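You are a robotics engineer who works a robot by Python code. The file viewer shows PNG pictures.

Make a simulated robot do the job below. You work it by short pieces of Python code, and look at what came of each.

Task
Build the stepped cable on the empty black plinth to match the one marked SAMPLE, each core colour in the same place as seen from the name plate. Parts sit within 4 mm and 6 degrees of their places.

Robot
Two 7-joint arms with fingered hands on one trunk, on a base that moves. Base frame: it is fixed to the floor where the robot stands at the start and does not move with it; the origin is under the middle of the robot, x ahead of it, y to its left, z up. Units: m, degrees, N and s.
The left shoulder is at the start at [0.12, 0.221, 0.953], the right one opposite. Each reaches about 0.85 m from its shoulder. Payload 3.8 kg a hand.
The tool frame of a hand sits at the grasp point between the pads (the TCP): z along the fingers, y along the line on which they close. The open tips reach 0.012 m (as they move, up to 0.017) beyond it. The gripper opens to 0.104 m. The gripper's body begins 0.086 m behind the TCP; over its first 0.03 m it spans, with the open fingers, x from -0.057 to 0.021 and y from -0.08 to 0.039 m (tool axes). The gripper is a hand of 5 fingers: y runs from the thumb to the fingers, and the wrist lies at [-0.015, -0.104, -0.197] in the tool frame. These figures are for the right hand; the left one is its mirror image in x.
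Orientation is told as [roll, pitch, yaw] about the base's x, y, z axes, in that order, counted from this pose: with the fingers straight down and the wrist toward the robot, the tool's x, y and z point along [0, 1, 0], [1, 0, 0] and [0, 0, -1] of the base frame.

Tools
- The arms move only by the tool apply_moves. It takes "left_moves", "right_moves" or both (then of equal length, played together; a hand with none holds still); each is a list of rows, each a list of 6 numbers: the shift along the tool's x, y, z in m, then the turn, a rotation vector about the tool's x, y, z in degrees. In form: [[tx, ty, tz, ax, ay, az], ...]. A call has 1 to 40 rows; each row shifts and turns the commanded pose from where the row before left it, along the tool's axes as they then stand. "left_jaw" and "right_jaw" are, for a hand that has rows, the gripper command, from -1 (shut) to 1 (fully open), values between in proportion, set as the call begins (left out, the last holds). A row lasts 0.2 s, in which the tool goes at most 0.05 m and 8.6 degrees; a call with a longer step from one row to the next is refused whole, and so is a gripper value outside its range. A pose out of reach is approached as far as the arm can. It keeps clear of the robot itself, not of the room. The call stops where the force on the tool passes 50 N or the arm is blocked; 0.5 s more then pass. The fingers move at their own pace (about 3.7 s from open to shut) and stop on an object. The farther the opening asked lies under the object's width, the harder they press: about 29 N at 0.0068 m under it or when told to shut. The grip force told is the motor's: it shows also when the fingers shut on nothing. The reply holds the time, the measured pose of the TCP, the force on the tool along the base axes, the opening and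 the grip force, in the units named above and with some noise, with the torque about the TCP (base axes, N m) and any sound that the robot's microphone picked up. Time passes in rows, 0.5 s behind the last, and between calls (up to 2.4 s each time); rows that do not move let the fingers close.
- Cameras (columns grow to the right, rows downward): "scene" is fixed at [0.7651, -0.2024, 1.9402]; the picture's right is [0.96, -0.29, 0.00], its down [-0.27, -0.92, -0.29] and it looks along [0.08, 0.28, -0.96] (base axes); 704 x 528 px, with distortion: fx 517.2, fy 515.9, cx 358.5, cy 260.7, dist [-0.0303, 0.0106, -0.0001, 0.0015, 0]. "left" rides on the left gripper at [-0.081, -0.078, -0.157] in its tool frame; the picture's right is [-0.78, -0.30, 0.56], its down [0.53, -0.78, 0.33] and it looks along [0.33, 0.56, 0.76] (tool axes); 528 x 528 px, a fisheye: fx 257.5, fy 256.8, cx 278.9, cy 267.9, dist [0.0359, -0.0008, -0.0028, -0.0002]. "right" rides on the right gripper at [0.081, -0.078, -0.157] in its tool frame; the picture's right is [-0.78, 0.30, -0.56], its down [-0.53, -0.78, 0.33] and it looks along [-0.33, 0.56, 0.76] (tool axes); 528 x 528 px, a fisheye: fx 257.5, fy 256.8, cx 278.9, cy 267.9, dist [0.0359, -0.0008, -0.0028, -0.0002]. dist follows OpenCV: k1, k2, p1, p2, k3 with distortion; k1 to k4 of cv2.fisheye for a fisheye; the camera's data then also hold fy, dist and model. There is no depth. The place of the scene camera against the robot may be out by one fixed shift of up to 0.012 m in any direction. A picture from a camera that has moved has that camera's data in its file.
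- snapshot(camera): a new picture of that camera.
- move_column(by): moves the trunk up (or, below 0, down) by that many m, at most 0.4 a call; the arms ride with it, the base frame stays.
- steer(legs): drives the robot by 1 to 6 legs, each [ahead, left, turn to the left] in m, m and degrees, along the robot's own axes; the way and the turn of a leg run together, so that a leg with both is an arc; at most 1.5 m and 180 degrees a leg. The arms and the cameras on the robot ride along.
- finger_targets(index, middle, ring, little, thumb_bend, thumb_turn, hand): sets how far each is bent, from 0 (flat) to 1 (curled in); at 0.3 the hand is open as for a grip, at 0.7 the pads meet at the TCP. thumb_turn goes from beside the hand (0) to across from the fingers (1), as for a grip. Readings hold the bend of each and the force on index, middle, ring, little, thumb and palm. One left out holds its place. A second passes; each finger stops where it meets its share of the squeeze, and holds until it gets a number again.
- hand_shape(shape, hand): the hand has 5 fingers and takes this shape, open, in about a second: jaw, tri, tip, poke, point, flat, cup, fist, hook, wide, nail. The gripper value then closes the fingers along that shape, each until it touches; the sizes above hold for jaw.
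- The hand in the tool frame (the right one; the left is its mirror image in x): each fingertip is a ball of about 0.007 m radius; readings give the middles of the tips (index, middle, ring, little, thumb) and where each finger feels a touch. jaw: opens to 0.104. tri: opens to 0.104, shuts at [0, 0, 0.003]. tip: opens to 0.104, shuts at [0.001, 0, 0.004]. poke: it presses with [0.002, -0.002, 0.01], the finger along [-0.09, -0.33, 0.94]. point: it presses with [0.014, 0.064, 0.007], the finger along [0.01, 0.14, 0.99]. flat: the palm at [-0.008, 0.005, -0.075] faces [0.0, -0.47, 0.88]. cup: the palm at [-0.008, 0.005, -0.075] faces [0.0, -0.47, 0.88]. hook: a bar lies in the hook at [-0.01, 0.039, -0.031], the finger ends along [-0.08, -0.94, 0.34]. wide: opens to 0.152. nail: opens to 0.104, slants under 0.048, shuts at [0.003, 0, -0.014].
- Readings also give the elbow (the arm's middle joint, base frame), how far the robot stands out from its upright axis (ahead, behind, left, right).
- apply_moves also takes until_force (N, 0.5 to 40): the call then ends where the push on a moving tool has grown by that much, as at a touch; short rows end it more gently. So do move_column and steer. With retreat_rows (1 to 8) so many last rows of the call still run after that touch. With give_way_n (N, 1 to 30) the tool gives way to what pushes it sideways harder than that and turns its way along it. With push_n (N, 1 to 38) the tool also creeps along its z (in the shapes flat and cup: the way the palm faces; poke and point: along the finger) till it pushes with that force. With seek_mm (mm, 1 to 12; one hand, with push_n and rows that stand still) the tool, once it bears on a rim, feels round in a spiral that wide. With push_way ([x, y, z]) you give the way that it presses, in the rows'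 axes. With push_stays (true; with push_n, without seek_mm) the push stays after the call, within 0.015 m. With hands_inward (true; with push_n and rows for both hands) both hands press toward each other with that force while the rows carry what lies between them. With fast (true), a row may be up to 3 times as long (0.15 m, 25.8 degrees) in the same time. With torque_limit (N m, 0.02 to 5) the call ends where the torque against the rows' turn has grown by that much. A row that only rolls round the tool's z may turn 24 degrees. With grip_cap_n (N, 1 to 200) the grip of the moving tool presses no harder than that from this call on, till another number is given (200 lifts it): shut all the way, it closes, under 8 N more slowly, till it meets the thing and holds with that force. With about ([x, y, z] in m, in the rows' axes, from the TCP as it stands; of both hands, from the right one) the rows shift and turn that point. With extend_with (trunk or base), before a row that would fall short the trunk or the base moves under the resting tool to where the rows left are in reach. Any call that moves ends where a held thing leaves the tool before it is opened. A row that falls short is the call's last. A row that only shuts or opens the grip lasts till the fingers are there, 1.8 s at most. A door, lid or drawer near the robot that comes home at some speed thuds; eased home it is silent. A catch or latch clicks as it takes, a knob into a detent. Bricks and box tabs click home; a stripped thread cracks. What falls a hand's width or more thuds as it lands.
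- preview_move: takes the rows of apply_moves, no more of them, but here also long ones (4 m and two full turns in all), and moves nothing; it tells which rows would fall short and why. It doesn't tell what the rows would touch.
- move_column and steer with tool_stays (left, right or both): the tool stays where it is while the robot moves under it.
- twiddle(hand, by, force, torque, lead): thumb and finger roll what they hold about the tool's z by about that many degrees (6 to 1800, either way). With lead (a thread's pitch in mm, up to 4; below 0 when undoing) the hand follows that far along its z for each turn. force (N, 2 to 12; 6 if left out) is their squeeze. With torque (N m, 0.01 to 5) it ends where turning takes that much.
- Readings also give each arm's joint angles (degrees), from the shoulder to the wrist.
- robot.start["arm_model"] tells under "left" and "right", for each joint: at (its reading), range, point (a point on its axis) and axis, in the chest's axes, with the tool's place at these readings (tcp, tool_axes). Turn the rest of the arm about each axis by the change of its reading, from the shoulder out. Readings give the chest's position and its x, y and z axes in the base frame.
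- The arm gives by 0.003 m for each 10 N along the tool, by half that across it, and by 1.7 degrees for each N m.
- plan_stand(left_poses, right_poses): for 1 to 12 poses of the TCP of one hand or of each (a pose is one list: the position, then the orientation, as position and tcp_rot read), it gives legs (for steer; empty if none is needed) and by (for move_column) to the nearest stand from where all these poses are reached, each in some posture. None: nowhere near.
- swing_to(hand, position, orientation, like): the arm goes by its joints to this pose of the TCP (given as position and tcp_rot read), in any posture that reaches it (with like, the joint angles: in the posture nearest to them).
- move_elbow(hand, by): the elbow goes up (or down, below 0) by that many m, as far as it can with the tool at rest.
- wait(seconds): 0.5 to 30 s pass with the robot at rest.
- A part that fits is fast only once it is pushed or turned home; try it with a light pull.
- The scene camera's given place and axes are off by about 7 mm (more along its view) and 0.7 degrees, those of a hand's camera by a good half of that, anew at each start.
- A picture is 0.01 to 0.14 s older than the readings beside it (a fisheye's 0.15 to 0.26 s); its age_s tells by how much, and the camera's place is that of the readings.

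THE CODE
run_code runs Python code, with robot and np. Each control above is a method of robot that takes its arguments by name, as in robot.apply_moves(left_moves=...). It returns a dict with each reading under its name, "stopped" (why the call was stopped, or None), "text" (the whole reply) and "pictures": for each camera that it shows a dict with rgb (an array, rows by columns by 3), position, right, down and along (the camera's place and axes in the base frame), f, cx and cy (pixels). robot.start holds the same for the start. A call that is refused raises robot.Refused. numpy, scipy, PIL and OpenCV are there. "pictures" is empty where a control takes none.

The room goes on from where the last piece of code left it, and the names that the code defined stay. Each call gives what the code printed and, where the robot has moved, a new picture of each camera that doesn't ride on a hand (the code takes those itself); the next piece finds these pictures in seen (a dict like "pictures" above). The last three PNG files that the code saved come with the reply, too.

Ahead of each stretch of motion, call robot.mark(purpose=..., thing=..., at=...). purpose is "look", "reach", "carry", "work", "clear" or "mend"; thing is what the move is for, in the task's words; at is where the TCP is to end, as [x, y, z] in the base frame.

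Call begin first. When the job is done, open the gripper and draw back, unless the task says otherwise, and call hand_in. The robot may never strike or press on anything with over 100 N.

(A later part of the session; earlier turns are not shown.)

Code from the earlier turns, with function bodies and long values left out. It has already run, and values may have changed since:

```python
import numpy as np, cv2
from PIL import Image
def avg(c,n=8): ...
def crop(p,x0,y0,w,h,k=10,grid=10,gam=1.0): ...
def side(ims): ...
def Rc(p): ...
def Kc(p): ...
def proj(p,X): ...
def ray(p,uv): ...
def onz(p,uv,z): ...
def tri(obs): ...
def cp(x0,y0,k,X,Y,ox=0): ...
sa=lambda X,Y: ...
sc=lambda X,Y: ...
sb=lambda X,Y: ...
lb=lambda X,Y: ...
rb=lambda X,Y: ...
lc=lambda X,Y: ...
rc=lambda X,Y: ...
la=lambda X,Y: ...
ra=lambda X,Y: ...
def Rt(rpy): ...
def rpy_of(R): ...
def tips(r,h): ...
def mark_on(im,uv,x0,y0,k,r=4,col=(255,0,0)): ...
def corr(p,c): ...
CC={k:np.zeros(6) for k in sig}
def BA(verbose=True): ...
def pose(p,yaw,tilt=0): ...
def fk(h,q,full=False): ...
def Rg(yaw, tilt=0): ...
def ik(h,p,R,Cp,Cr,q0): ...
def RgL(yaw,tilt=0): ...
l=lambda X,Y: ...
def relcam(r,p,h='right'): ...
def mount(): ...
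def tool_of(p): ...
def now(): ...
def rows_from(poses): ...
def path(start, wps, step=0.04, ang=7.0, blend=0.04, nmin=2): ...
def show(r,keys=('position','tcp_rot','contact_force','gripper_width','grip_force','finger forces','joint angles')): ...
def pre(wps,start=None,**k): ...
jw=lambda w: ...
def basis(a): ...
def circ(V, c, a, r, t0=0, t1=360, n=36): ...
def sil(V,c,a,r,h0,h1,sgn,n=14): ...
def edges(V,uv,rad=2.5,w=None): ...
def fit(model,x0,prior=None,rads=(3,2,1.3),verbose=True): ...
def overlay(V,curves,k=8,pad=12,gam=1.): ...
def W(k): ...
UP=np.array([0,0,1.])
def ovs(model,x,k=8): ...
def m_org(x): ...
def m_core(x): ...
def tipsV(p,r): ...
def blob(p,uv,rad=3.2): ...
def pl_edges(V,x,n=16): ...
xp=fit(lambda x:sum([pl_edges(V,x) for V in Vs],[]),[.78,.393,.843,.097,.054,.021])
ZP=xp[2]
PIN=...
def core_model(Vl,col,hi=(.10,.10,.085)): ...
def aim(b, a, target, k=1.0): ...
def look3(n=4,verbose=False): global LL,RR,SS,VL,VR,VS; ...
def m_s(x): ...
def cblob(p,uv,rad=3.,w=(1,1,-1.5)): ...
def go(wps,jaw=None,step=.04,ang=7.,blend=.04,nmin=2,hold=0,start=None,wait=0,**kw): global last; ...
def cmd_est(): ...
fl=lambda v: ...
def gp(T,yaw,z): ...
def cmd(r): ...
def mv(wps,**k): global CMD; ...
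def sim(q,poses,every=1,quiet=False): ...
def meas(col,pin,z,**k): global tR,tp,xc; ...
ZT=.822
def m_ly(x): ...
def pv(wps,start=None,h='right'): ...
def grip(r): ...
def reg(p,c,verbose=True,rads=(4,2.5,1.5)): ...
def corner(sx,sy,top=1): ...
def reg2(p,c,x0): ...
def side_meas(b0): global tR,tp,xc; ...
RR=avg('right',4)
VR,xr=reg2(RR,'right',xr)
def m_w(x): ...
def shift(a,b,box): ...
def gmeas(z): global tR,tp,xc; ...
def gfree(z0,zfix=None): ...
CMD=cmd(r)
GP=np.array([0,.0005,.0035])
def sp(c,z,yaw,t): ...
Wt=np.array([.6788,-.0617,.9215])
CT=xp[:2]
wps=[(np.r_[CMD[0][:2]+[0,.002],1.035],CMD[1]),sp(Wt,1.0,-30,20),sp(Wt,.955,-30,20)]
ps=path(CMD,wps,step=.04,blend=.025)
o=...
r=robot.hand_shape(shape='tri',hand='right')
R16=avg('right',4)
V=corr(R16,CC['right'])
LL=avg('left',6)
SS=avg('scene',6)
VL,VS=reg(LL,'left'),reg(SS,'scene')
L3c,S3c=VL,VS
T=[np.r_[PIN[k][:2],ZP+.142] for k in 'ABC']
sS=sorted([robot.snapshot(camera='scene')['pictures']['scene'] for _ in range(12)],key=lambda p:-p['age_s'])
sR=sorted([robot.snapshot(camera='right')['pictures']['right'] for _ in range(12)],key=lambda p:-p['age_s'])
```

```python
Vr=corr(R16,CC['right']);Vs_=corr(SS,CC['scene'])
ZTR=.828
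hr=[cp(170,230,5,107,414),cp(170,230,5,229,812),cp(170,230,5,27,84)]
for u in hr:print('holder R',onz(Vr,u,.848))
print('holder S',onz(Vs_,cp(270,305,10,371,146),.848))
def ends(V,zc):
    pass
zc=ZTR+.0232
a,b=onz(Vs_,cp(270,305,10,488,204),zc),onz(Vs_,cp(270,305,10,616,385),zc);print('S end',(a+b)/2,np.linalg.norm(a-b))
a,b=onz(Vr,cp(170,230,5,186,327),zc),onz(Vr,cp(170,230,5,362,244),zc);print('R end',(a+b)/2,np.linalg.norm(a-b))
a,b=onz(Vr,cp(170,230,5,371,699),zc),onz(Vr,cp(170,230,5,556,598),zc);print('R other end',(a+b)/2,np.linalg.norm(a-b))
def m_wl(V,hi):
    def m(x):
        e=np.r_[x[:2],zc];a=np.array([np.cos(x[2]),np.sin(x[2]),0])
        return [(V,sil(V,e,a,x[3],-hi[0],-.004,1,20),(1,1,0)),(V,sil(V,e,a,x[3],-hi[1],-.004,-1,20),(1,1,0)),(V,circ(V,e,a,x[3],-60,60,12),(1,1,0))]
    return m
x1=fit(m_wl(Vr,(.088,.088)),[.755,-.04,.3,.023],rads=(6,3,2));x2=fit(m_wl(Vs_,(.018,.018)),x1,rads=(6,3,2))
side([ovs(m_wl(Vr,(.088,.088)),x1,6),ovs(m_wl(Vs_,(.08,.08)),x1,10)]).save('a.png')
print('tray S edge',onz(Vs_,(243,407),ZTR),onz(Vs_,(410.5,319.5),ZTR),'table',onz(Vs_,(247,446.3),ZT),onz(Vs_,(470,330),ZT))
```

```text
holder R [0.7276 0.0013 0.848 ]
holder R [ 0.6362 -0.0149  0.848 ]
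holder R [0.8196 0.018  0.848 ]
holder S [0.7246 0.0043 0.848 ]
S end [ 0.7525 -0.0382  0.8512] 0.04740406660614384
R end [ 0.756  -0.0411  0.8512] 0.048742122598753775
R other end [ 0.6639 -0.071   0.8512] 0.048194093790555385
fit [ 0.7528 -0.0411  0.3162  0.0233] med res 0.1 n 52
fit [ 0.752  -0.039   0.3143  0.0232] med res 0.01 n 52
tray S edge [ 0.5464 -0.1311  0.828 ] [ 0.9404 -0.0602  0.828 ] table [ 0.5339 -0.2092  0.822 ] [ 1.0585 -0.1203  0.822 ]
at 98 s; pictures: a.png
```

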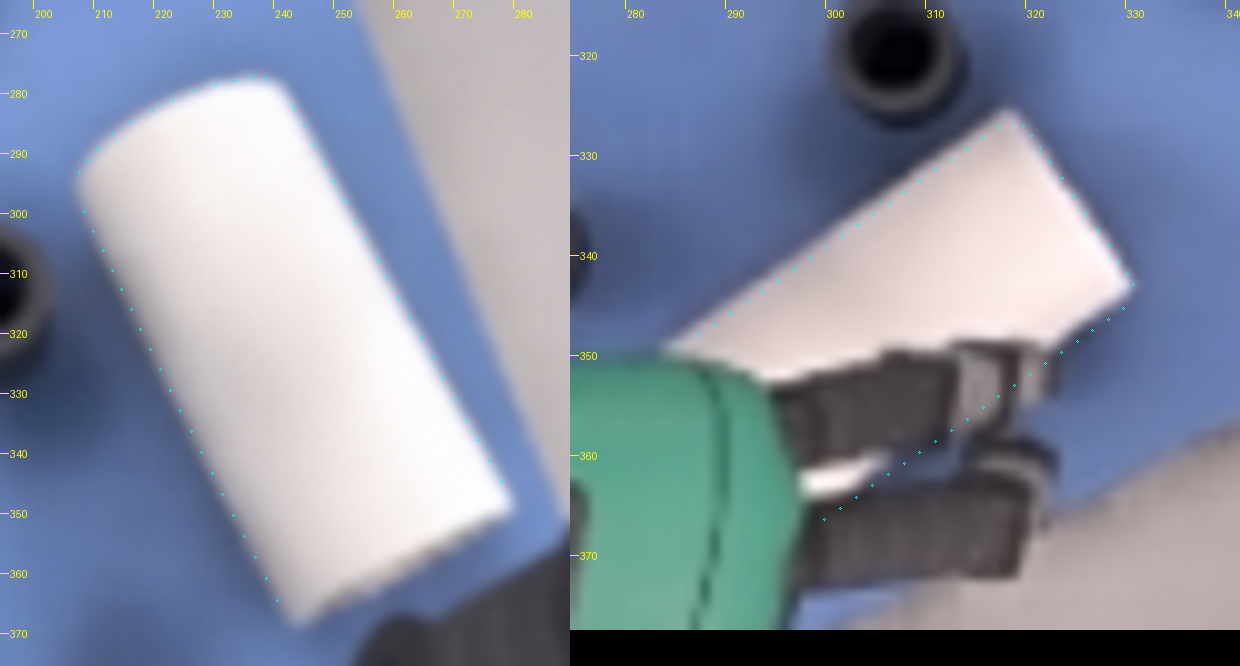

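```python
Cp=np.array(r['chest position']);Cr=np.array(r['chest axes']).T;qr=r['right_joint angles']
aw=np.array([np.cos(.315),np.sin(.315),0]);E=np.array([.752,-.039,zc]);GW=E-.036*aw;ywW=np.degrees(.315)-90
for t in (0,-10,-20,-30,-40):
    q,e,el=ik('right',GW+[0,0,.0035],Rg(ywW,t),Cp,Cr,qr);print('pick',t,np.round(q),round(e,1),np.round(el,2))
    for y in (-30,-55,-75):
        for z in (1.06,.9):
            q2,e,el=ik('right',[*CT,z],Rg(y,t+90),Cp,Cr,q);print('     place',y,z,np.round(q2),round(e,1),np.round(el,2))
CMD=cmd(r)
for t in (0,-10,-20,-30,-40):
    print(t,pv([sp(GW,.95,ywW,t),sp(GW,zc,ywW,t),sp(GW,.93,ywW,t+15),sp(CT-[.03,.15],1.06,-55,t+90),sp(CT,1.06,-55,t+90),sp(CT,.9,-55,t+90)]))
```

```text
pick 0 [ 134.   64. -100.  100. -116.  107.  -81.] 0.0 [ 0.39 -0.12  1.  ]
     place -30 1.06 [ 116.   39.  -77.  115. -163.   55.  -15.] 0.0 [ 0.49 -0.03  0.97]
     place -30 0.9 [  34.  -23.  -11.  115. -164.   43. -122.] 15.3 [0.32 0.25 0.7 ]
     place -55 1.06 [ 146.   22. -105.  111. -153.   84.   11.] 0.0 [0.49 0.05 1.1 ]
     place -55 0.9 [ 141.   11. -127.  112. -162.   88.   37.] 0.0 [0.51 0.1  1.07]
     place -75 1.06 [ 152.    5. -110.   97. -139.  101.   18.] 0.0 [0.48 0.13 1.13]
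     place -75 0.9 [ 141.   -4. -125.   98. -142.  103.   38.] 0.0 [0.51 0.18 1.07]
pick -10 [ 140.   57. -109.   92. -111.  110.  -86.] 0.0 [ 0.41 -0.1   1.02]
     place -30 1.06 [ 130.   39.  -86.  112. -147.   55.  -22.] 0.0 [ 0.48 -0.03  1.02]
     place -30 0.9 [ 127.   38. -106.  116. -164.   52.   -3.] 20.3 [ 0.49 -0.03  1.  ]
     place -55 1.06 [ 142.   23.  -97.  108. -145.   85.   -3.] 0.0 [0.49 0.04 1.08]
     place -55 0.9 [ 140.   16. -120.  113. -156.   85.   22.] 0.0 [0.51 0.08 1.07]
     place -75 1.06 [ 151.    6. -105.   95. -132.  100.    7.] 0.0 [0.48 0.13 1.13]
     place -75 0.9 [ 142.   -1. -120.   99. -136.  100.   28.] 0.0 [0.51 0.16 1.08]
pick -20 [ 142.   49. -117.   83. -106.  112.  -92.] 0.0 [ 0.44 -0.07  1.04]
     place -30 1.06 [ 129.   36.  -80.  108. -134.   61.  -39.] 0.0 [ 0.49 -0.02  1.02]
     place -30 0.9 [ 121.   39.  -98.  116. -160.   55.  -17.] 0.0 [ 0.49 -0.03  0.98]
     place -55 1.06 [ 142.   22.  -92.  104. -136.   86.  -15.] 0.0 [0.49 0.05 1.09]
     place -55 0.9 [ 138.   19. -112.  112. -148.   83.    7.] 0.0 [0.51 0.06 1.06]
     place -75 1.06 [ 151.    6. -102.   90. -125.  100.   -3.] 0.0 [0.48 0.13 1.13]
     place -75 0.9 [ 142.    2. -116.   98. -130.   98.   17.] 0.0 [0.51 0.15 1.08]
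pick -30 [ 143.   41. -124.   74. -102.  114.  -99.] 0.0 [ 0.46 -0.04  1.05]
     place -30 1.06 [ 130.   32.  -76.  102. -125.   69.  -51.] 0.0 [ 0.5  -0.    1.03]
     place -30 0.9 [ 124.   37.  -96.  113. -146.   59.  -31.] 0.0 [ 0.49 -0.02  1.  ]
     place -55 1.06 [ 144.   19.  -90.   97. -126.   89.  -26.] 0.0 [0.49 0.06 1.1 ]
     place -55 0.9 [ 136.   19. -106.  108. -139.   84.   -7.] 0.0 [0.51 0.06 1.05]
     place -75 1.06 [ 152.    5.  -99.   84. -117.  101.  -14.] 0.0 [0.48 0.14 1.13]
     place -75 0.9 [ 144.    2. -113.   95. -121.   96.    7.] 0.0 [0.5  0.15 1.09]
pick -40 [ 142.   32. -132.   65.  -97.  115. -107.] 0.0 [ 0.48 -0.01  1.06]
     place -30 1.06 [ 134.   28.  -78.   95. -117.   75.  -61.] 0.0 [0.5  0.02 1.06]
     place -30 0.9 [ 131.   33.  -99.  109. -132.   62.  -40.] 0.0 [ 0.5  -0.    1.03]
     place -55 1.06 [ 145.   16.  -89.   89. -118.   92.  -37.] 0.0 [0.49 0.08 1.11]
     place -55 0.9 [ 136.   18. -102.  103. -129.   86.  -18.] 0.0 [0.51 0.07 1.06]
     place -75 1.06 [ 152.    2.  -98.   75. -110.  102.  -24.] 0.0 [0.48 0.15 1.13]
     place -75 0.9 [ 142.    3. -109.   90. -116.   97.   -5.] 0.0 [0.51 0.14 1.08]
0 every row is in reach
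-10 every row is in reach
-20 every row is in reach
-30 every row is in reach
-40 every row is in reach
at 98 s; pictures: scene
```

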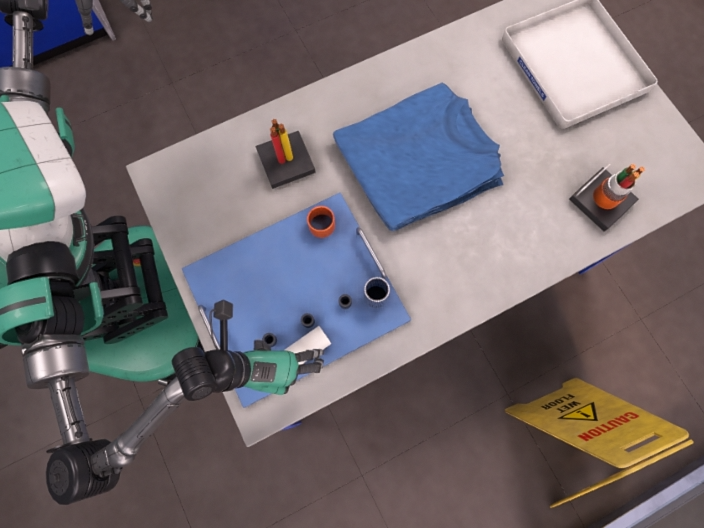

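```python
print(tri([(Vr,hr[0]),(Vs_,cp(270,305,10,371,146)),(W('R12'),cp(180,240,8,248,235))]))
GW=E-.038*aw;TW=-30
wps=[sp(GW,.93,ywW+3,TW+3),sp(GW,.897,ywW,TW)]
o=sim(qr,path(CMD,wps+[sp(GW,zc,ywW,TW)],step=.025,blend=.02),4)
assert o[:,9].min()>.95
robot.mark(purpose='mend',thing='white sleeve lying on the tray',at=fl(sp(GW,zc,ywW,TW)[0]))
r=mv(wps,step=.025,blend=.02,jaw=jw(.060),hold=2);print(r['right_fingertips'])
R17=avg('right',4);SS=avg('scene',4);Vr=corr(R17,CC['right']);Vs_=corr(SS,CC['scene'])
Image.fromarray(R17['rgb']).resize((1056,1056),Image.LANCZOS).save('a.png')
overlay(Vr,[sil(Vr,E,aw,.0232,-.094,0,s) for s in(1,-1)]+[circ(Vr,E,aw,.0232)],8,gam=1.4).save('b.png')
```

```text
(array([0.7249, 0.0025, 0.8523]), [array([-1.1,  1. ]), array([0.2, 0.4]), array([ 0.6, -0.6])])
0 [ 0.679 -0.063  0.958] [ 20.  -0. -30.] [ 139.   89.  -84.  108.  -97.   82. -125.] elb [ 0.277 -0.162  0.97 ] wr [ 0.584 -0.085  1.097]
4 [ 0.692 -0.058  0.95 ] [  4.   4. -43.] [ 139.   75.  -86.  102. -108.  101. -115.] elb [ 0.341 -0.143  1.   ] wr [ 0.629 -0.036  1.106]
8 [ 0.71  -0.052  0.938] [-18.   3. -61.] [ 138.   54.  -94.   85. -116.  120. -109.] elb [ 0.425 -0.088  1.032] wr [0.707 0.02  1.092]
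12 [ 0.717 -0.05   0.878] [-30.   0. -72.] [ 131.   44. -100.   73. -118.  125. -105.] elb [ 0.466 -0.053  1.017] wr [0.756 0.038 1.018]
14 [ 0.717 -0.05   0.854] [-30.   0. -72.] [ 129.   45. -101.   74. -118.  123. -102.] elb [ 0.466 -0.056  1.007] wr [0.756 0.038 0.994]
t 101.8 stopped: None | position=[0.7158, -0.0518, 0.9006] tcp_rot=[-30.3, -0.1, -72.0] contact_force=[-0.7, 0.5, -0.6] gripper_width=0.0599 grip_force=0.1 finger forces=[0.0, 0.0, 0.0, 0.0, 0.0, 0.0] joint angles=[148.9, 38.5, -126.9, 71.8, -98.6, 115.5, -102.7]
   tool [ 0.7164 -0.0502  0.8987] [-30.31  -0.1  -72.03] err mm [-1.  -0.5 -1.3] rows 15 ['stops so far: 1']
[[0.0085, 0.0371, 0.0037], [-0.0093, 0.0366, 0.0033], [-0.0246, -0.0069, -0.0552], [-0.0371, -0.008, -0.0618], [0.0004, -0.0378, 0.0034]]
at 102 s; pictures: scene, a.png, b.png
```

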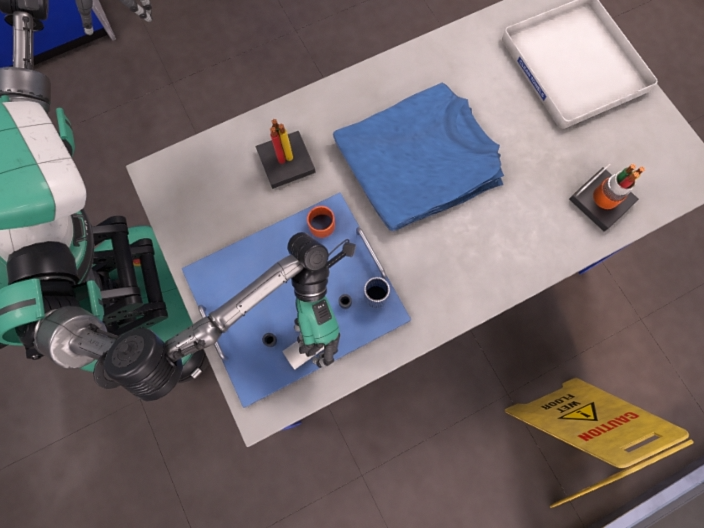

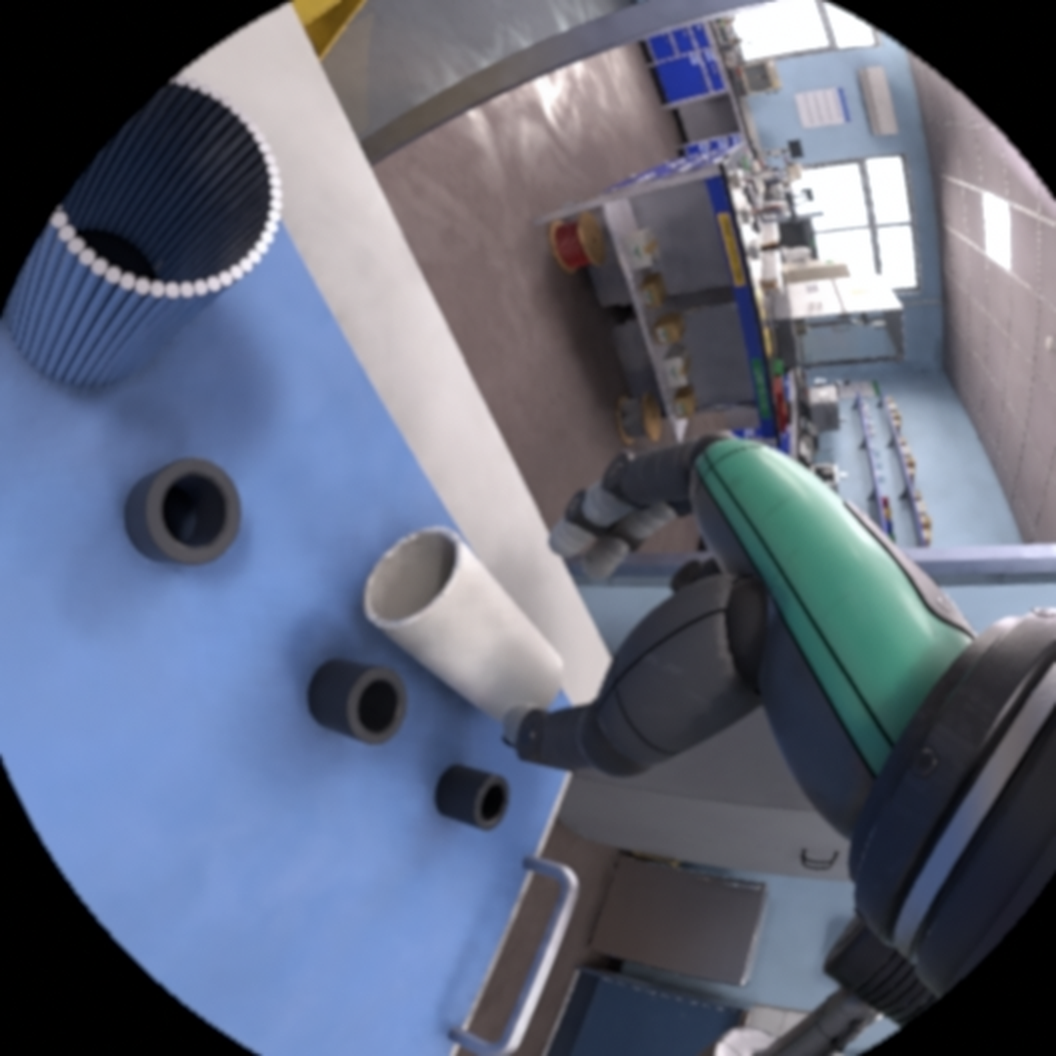

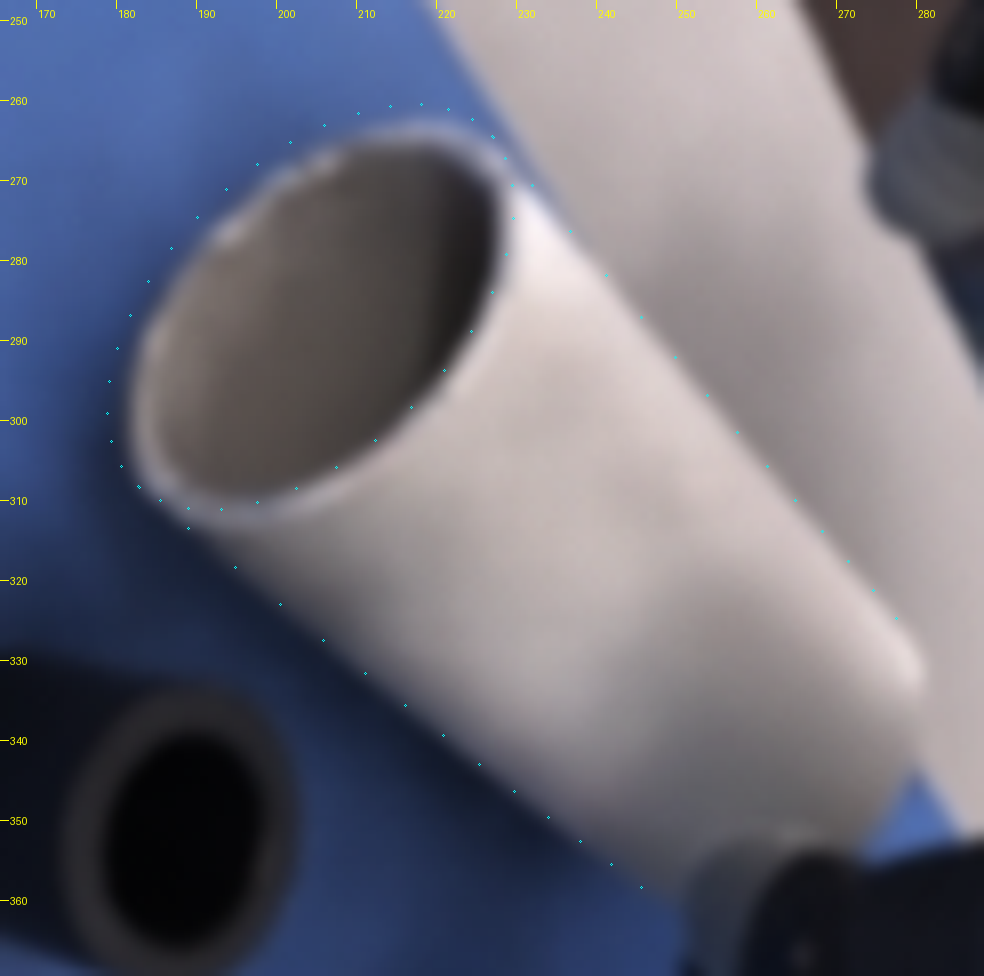

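```python
GW=E-.042*aw+[0,.0005,0]
CMD=cmd(r)
g=sp(GW,zc-.0005,ywW,TW);t=pv([g]);print(t);assert t.startswith('every')
r=mv([g],step=.006,until_force=4,hold=1);grip(r)
R18=avg('right',4);Vr=corr(R18,CC['right']);print(tipsV(R18,r))
overlay(Vr,[sil(Vr,E,aw,.0232,-.094,0,s) for s in(1,-1)]+[circ(Vr,E,aw,.0232),tipsV(R18,r)[[0,1,4]]],7,pad=20,gam=1.).save('b.png')
```

```text
every row is in reach
t 104.3 stopped: None | position=[0.7136, -0.0508, 0.8539] tcp_rot=[-30.3, -0.1, -72.0] contact_force=[-0.3, -0.2, 0.0] gripper_width=0.0599 grip_force=0.1 finger forces=[0.0, 0.0, 0.0, 0.1, 0.0, 0.0] joint angles=[145.3, 40.7, -127.3, 75.9, -99.2, 112.6, -97.8]
   tool [ 0.7145 -0.0497  0.8538] [-30.41  -0.17 -72.06] err mm [0.9 0.8 0. ] rows 11 ['stops so far: 1']
  mean force None elbow [0.4549, -0.0398, 1.0653]
[[ 0.7311 -0.0833  0.8464]
 [ 0.7166 -0.0875  0.8557]
 [ 0.7187 -0.0409  0.9138]
 [ 0.7113 -0.0421  0.9258]
 [ 0.7015 -0.0142  0.8505]]
at 104 s; pictures: scene, b.png
```

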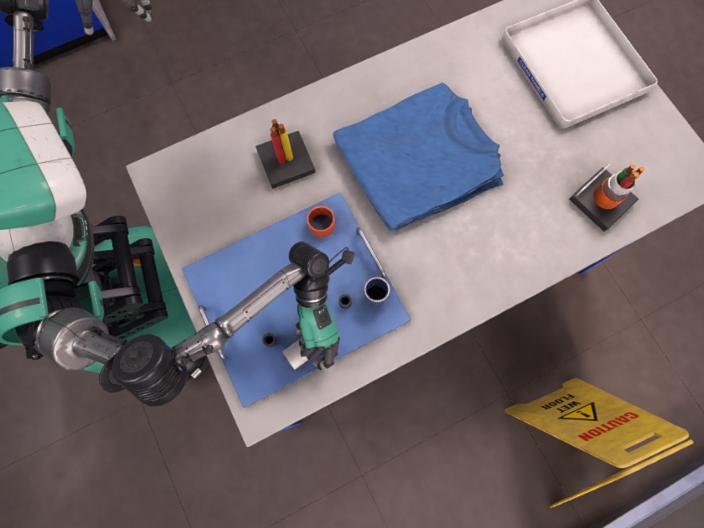

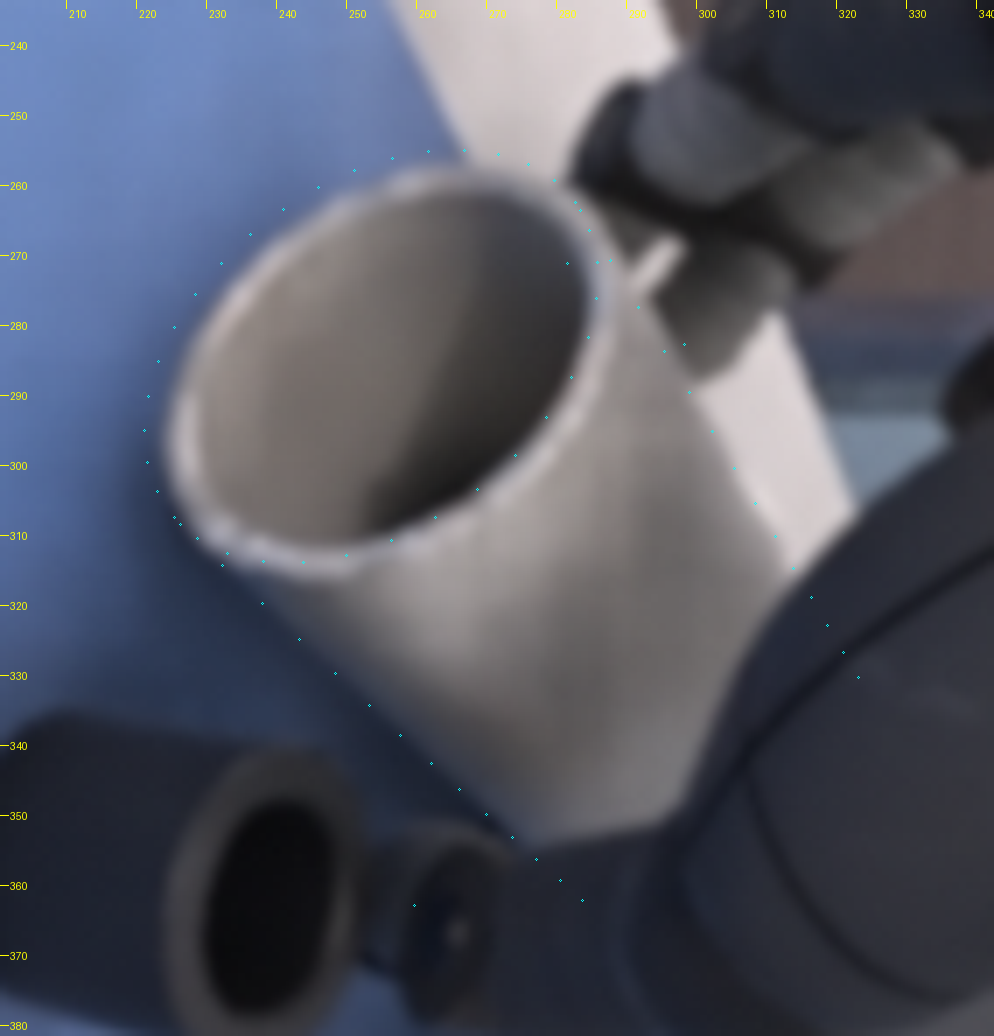

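```python
r=robot.apply_moves(right_moves=[[0]*6]*6,right_jaw=-1,grip_cap_n=12);show(r);grip(r)
R19=avg('right',4);Vr=corr(R19,CC['right']);tp,tR=tool_of(R19)
overlay(Vr,[sil(Vr,E,aw,.0232,-.094,0,s) for s in(1,-1)]+[circ(Vr,E,aw,.0232),tipsV(R19,r)[[0,1,4]]],7,pad=20,gam=1.).save('b.png')
print(tR.T@(E-tp),tR.T@aw)
# where the three tips stand, from the clear views before
for k,u,v in [('A',cp(380,100,10,119,174),cp(260,110,12,674,133,500)),('B',cp(380,100,10,148,101),cp(260,110,12,756,192,500)),('C',cp(380,100,10,228,141),cp(260,110,12,655,231,500))]:
    X,e=tri([(L3c,u),(S3c,v)]);print(k,(X-np.r_[PIN[k][:2],ZP])*1000,e)
```

```text
t 106.9 stopped: None | position=[0.7138, -0.0507, 0.8541] tcp_rot=[-30.3, -0.1, -72.0] contact_force=[-0.2, 0.1, -0.1] gripper_width=0.0388 grip_force=12.3 finger forces=[5.7, 5.9, 0.1, 0.0, 11.8, 0.1] joint angles=[145.4, 40.7, -127.3, 75.9, -99.2, 112.6, -97.8]
  finger 0 tip [ 7.8 26.4  4. ] touch [ 7.1 20.7  3.1]
  finger 1 tip [-9.3 26.   4.3] touch [-8.7 21.6  3.9]
  finger 4 tip [ -0.4 -29.1   1.9] touch [ -0.1 -23.9   3.5]
  mean force [0.09, 0.03, -0.11] elbow [0.4549, -0.0398, 1.0653]
[ 0.0349  0.0015 -0.0172] [ 0.8625 -0.0019 -0.506 ]
A [ -1.3815   0.995  142.7055] [array([-0.2, -0.1]), array([-0.1,  0.2])]
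B [ -1.0842   0.9628 142.6192] [array([-0., -0.]), array([-0.,  0.])]
C [ -1.4382   0.4682 142.5067] [array([0., 0.]), array([ 0., -0.])]
at 107 s; pictures: scene, b.png
```

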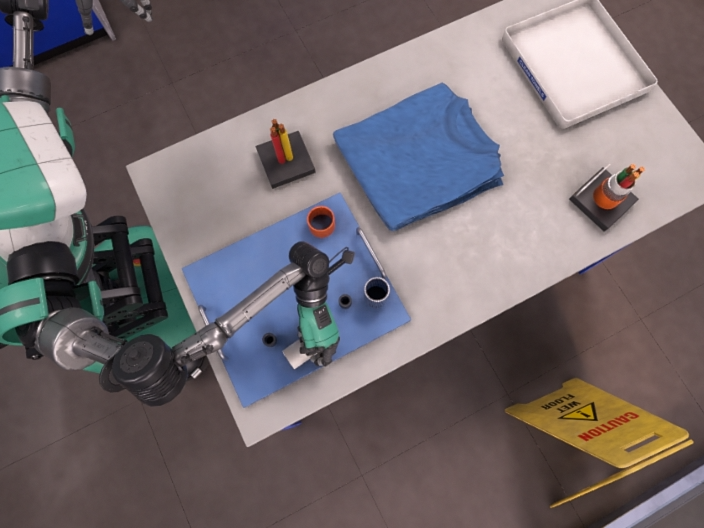

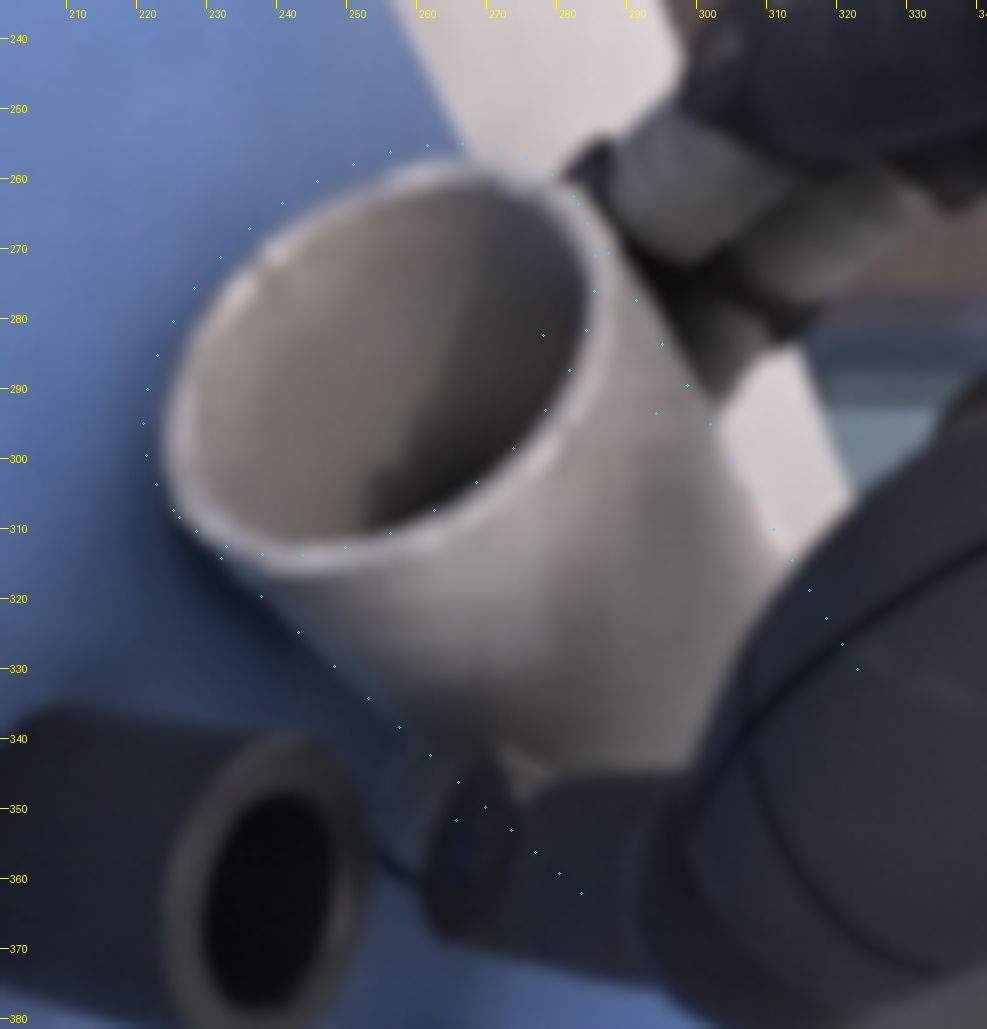

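```python
YW=-55
wps=[sp(GW,.915,ywW,TW+12),sp(CT+[-.02,-.12],1.06,YW,60),sp(CT,1.053,YW,60)]
ps=path(CMD,wps,step=.03,ang=6.5,blend=.03)
aT=tR.T@aw
low=[min(((p+R@(GP-.055*aT))[2]-.023*np.hypot(*(R@aT)[:2])),9) for p,R in ps];print(np.round(low,3))
o=sim(r['right_joint angles'],ps,4)
t=robot.preview_move(right_moves=rows_from(ps))['text'];print(t);assert t.startswith('every row') and o[:,9].min()>.96 and min(low)>.826
robot.mark(purpose='carry',thing='white sleeve',at=fl(sp(CT,.896,YW,60)[0]))
r=mv(wps,step=.03,ang=6.5,blend=.03,hold=3);grip(r)
RR=avg('right',4);LL=avg('left',4);SS=avg('scene',4)
Image.fromarray(RR['rgb']).resize((1056,1056),Image.LANCZOS).save('a.png')
side([crop(LL,350,30,130,180,5,gam=.9),crop(SS,220,80,110,115,8,gam=.9)]).save('b.png')
```

```text
[0.827 0.834 0.85  0.872 0.885 0.892 0.899 0.907 0.915 0.924 0.934 0.945 0.956 0.968 0.981 0.994 1.002 1.003 1.001 0.999 0.998 0.998]
0 [ 0.714 -0.05   0.854] [-30.   0. -72.] [ 145.   41. -127.   76.  -99.  112.  -98.] elb [ 0.456 -0.042  1.062] wr [0.752 0.037 0.994]
4 [ 0.716 -0.031  0.927] [-13.   1. -71.] [ 155.   47. -122.   84.  -99.  111.  -91.] elb [ 0.417 -0.067  1.086] wr [0.713 0.042 1.08 ]
8 [0.73  0.071 0.973] [ 11.   3. -66.] [ 159.   50. -112.   98.  -96.  101.  -72.] elb [ 0.399 -0.075  1.095] wr [0.662 0.111 1.123]
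12 [0.744 0.174 1.018] [ 36.   3. -60.] [ 160.   49. -106.  109. -102.   88.  -51.] elb [ 0.398 -0.07   1.104] wr [0.622 0.179 1.136]
16 [0.759 0.278 1.059] [ 59.   0. -55.] [ 159.   40. -104.  114. -117.   79.  -27.] elb [ 0.421 -0.037  1.118] wr [0.604 0.257 1.126]
20 [0.776 0.384 1.055] [ 60.   0. -55.] [ 155.   20. -102.  100. -118.   80.  -21.] elb [0.461 0.056 1.137] wr [0.62  0.362 1.119]
21 [0.777 0.392 1.055] [ 60.   0. -55.] [ 155.   19. -102.   99. -117.   81.  -20.] elb [0.463 0.064 1.137] wr [0.622 0.37  1.118]
every row is in reach
right fingertips at the last pose, as now bent (base frame): [[0.799, 0.375, 1.06], [0.792, 0.37, 1.045], [0.718, 0.357, 1.066], [0.709, 0.352, 1.058], [0.763, 0.417, 1.053]]
t 111.9 stopped: None | position=[0.7772, 0.3912, 1.0555] tcp_rot=[59.8, 0.2, -55.2] contact_force=[0.1, -0.3, -1.1] gripper_width=0.0378 grip_force=12.3 finger forces=[5.4, 5.9, 0.0, 0.0, 11.7, 0.1] joint angles=[146.6, 19.8, -93.4, 98.8, -123.6, 87.0, -24.0]
   tool [0.7763 0.3909 1.0544] [ 59.82   0.26 -55.15] err mm [-1.2 -0.7 -0.3] rows 24 ['stops so far: 1']
  finger 0 tip [ 9.1 24.9  3.4] touch [ 8.1 20.3  3.5]
  finger 1 tip [-9.3 26.   4.3] touch [-10.2  20.8   3.4]
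  finger 4 tip [ -0.7 -28.3   3.4] touch [ -0.8 -23.5   3. ]
  mean force [-0.23, 0.25, -0.32] elbow [0.4809, 0.0617, 1.1049]
at 112 s; pictures: scene, a.png, b.png
```

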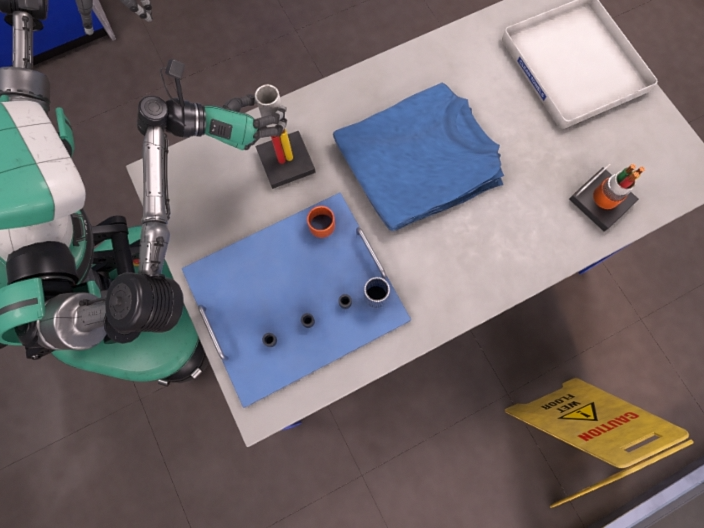

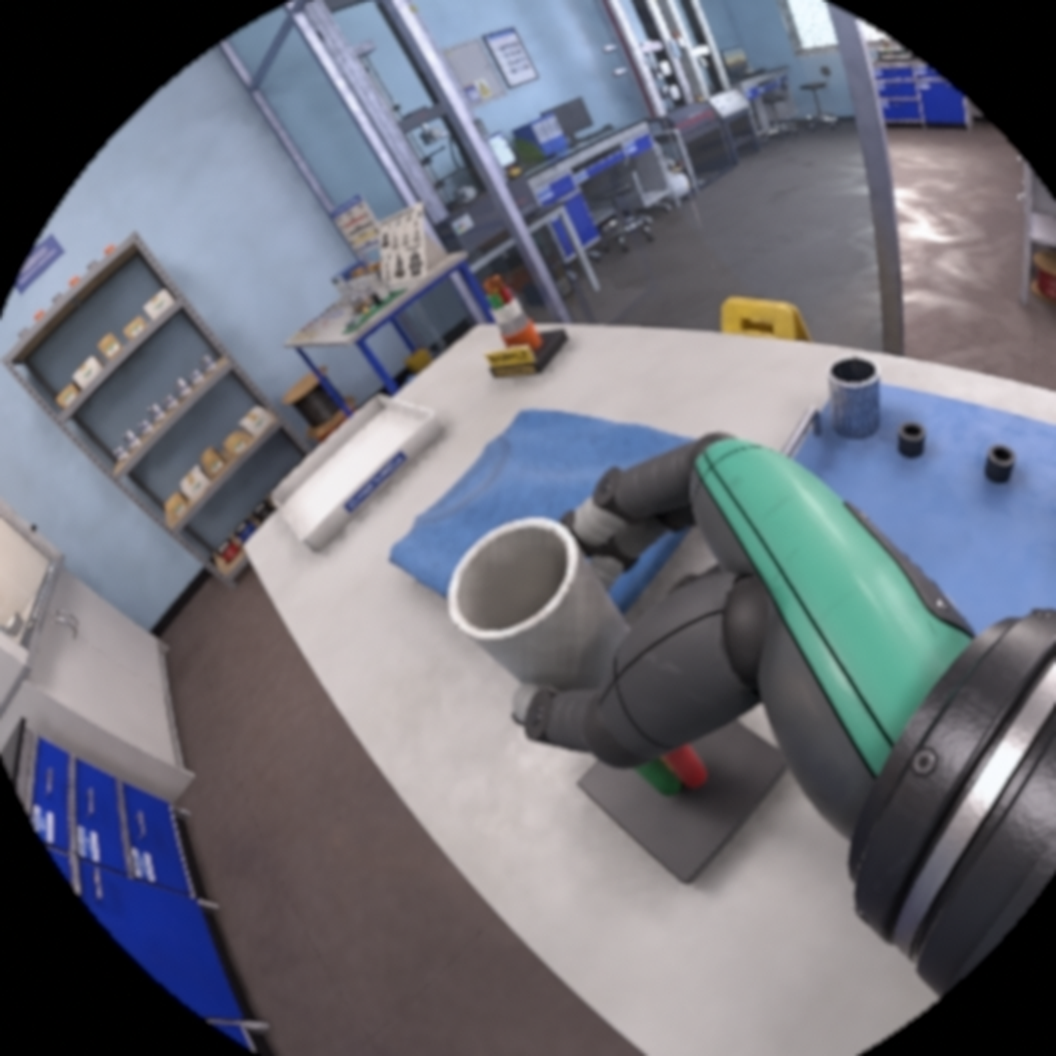

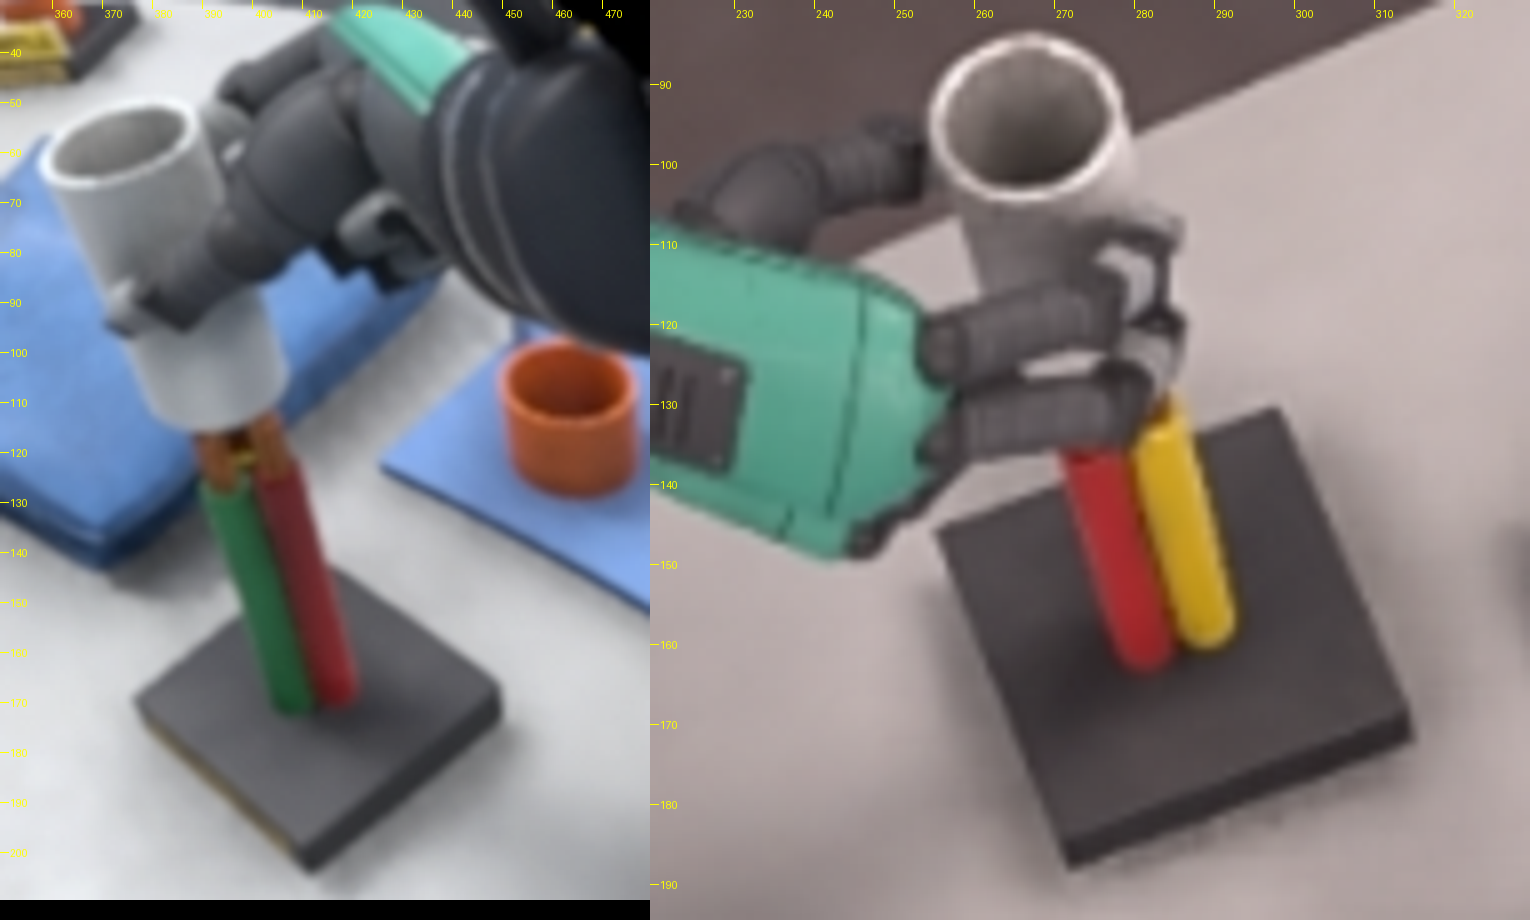

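```python
TIP=np.array([np.r_[PIN[k][:2]+np.array(d)/1000,ZP+.142] for k,d in zip('ABC',[(-.2,-.3),(.1,0),(-.3,-.8)])])
uL=np.array([cp(380,100,10,119,174),cp(380,100,10,148,101),cp(380,100,10,228,141)]);uS=np.array([cp(260,110,12,674,133,500),cp(260,110,12,756,192,500),cp(260,110,12,655,231,500)])
def regtip(V,u,s):
    f=lambda x:corr(V,x)
    x=fit(lambda x:pl_edges(f(x),xp,24),np.zeros(6),prior=lambda x:np.r_[x/s*.3,3*(proj(f(x),TIP)-u).ravel()],rads=(2,1.5));print(np.round(proj(f(x),TIP)-u,2).ravel());return f(x)
SF=regtip(S3c,uS,np.r_[[.012]*3,[.012]*3]);LF=regtip(L3c,uL,np.r_[[.002]*3,[.004]*3])
def rereg(V0,p):
    V=dict(V0);V['rgb']=p['rgb'];f=lambda x:corr(V,x)
    x=fit(lambda x:pl_edges(f(x),xp,24),np.zeros(6),prior=lambda x:x/np.r_[[.0005]*3,[.001]*3]*.5,rads=(2,1.3),verbose=False);return f(x)
def look(n=4):
    global RR,LL,SS,VR,VL,VS,tp,tR
    RR=avg('right',n);LL=avg('left',n);SS=avg('scene',n)
    VS=dict(SF);VS['rgb']=SS['rgb'];VL=rereg(LF,LL)
    tp=np.array(r['right_position']);tR=tool_of(RR)[1];q=dict(RR);q['position']=RR['position']+.6*(tp-tool_of(RR)[0]);tp=tool_of(q)[0]
    VR=corr(q,CC['right'])
look()
BC=TIP.mean(0)
LW=.093
def m_wh(x):
    b=x[:3];a=np.r_[x[3:5],1];a/=np.linalg.norm(a);t=b+a*LW;vr=dict(VR);vr['position']=VR['position']+x[7:10];o=[]
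    o+=[(VL,circ(VL,t,a,x[5],100,260,12),(1,1,1)),(VL,circ(VL,t,a,x[5],-80,80,12),(1,1,1)),(VL,circ(VL,b,a,.0232,-80,80,20),(1,1,0)),(VL,sil(VL,b,a,.0232,.003,.02,1,6),(1,1,0)),(VL,sil(VL,b,a,.0232,.003,.02,-1,6),(1,1,0)),(VL,sil(VL,b,a,.0232,.05,.085,-1,10),(1,0,-1))]
    o+=[(VS,circ(VS,t,a,x[6],0,345,24),(1,1,1)),(VS,sil(VS,b,a,.0232,.04,.056,-1,5),(1,1,1))]
    o+=[(vr,circ(vr,t,a,.0206,0,350,36),(1,1,1)),(vr,sil(vr,b,a,.0232,.05,.085,-1,10),(1,1,1))]
    return o
b0=tp+tR@(GP-.054*aT)
xs_=fit(m_wh,[*b0,0,0,.02,.02,0,0,0],prior=lambda x:x[7:10]/.0015*.7,rads=(3,2,1.3));ovs(m_wh,xs_,9).save('a.png')
print('bottom - bundle',(xs_[:3]-BC)*1000,'tilt',np.degrees(xs_[3:5]),'expected',(b0-BC)*1000)
```

```text
fit [ 0.0118  0.0071  0.0052  0.0061 -0.0098 -0.0001] med res 0.1 n 102
[-0.    0.28  0.01 -0.07  0.01  0.03]
fit [-0.0004 -0.0013 -0.0017 -0.0021 -0.0013  0.0027] med res 0.1 n 103
[-0.03 -0.06  0.    0.07  0.13 -0.07]
fit [ 0.781   0.3934  0.9992 -0.0321  0.0252  0.0184  0.0218  0.0027  0.0036 -0.0034] med res 0.2 n 133
bottom - bundle [ 0.8525  0.8041 15.3286] tilt [-1.8403  1.4467] expected [-0.4319  0.0438 15.4233]
at 112 s; pictures: a.png
```

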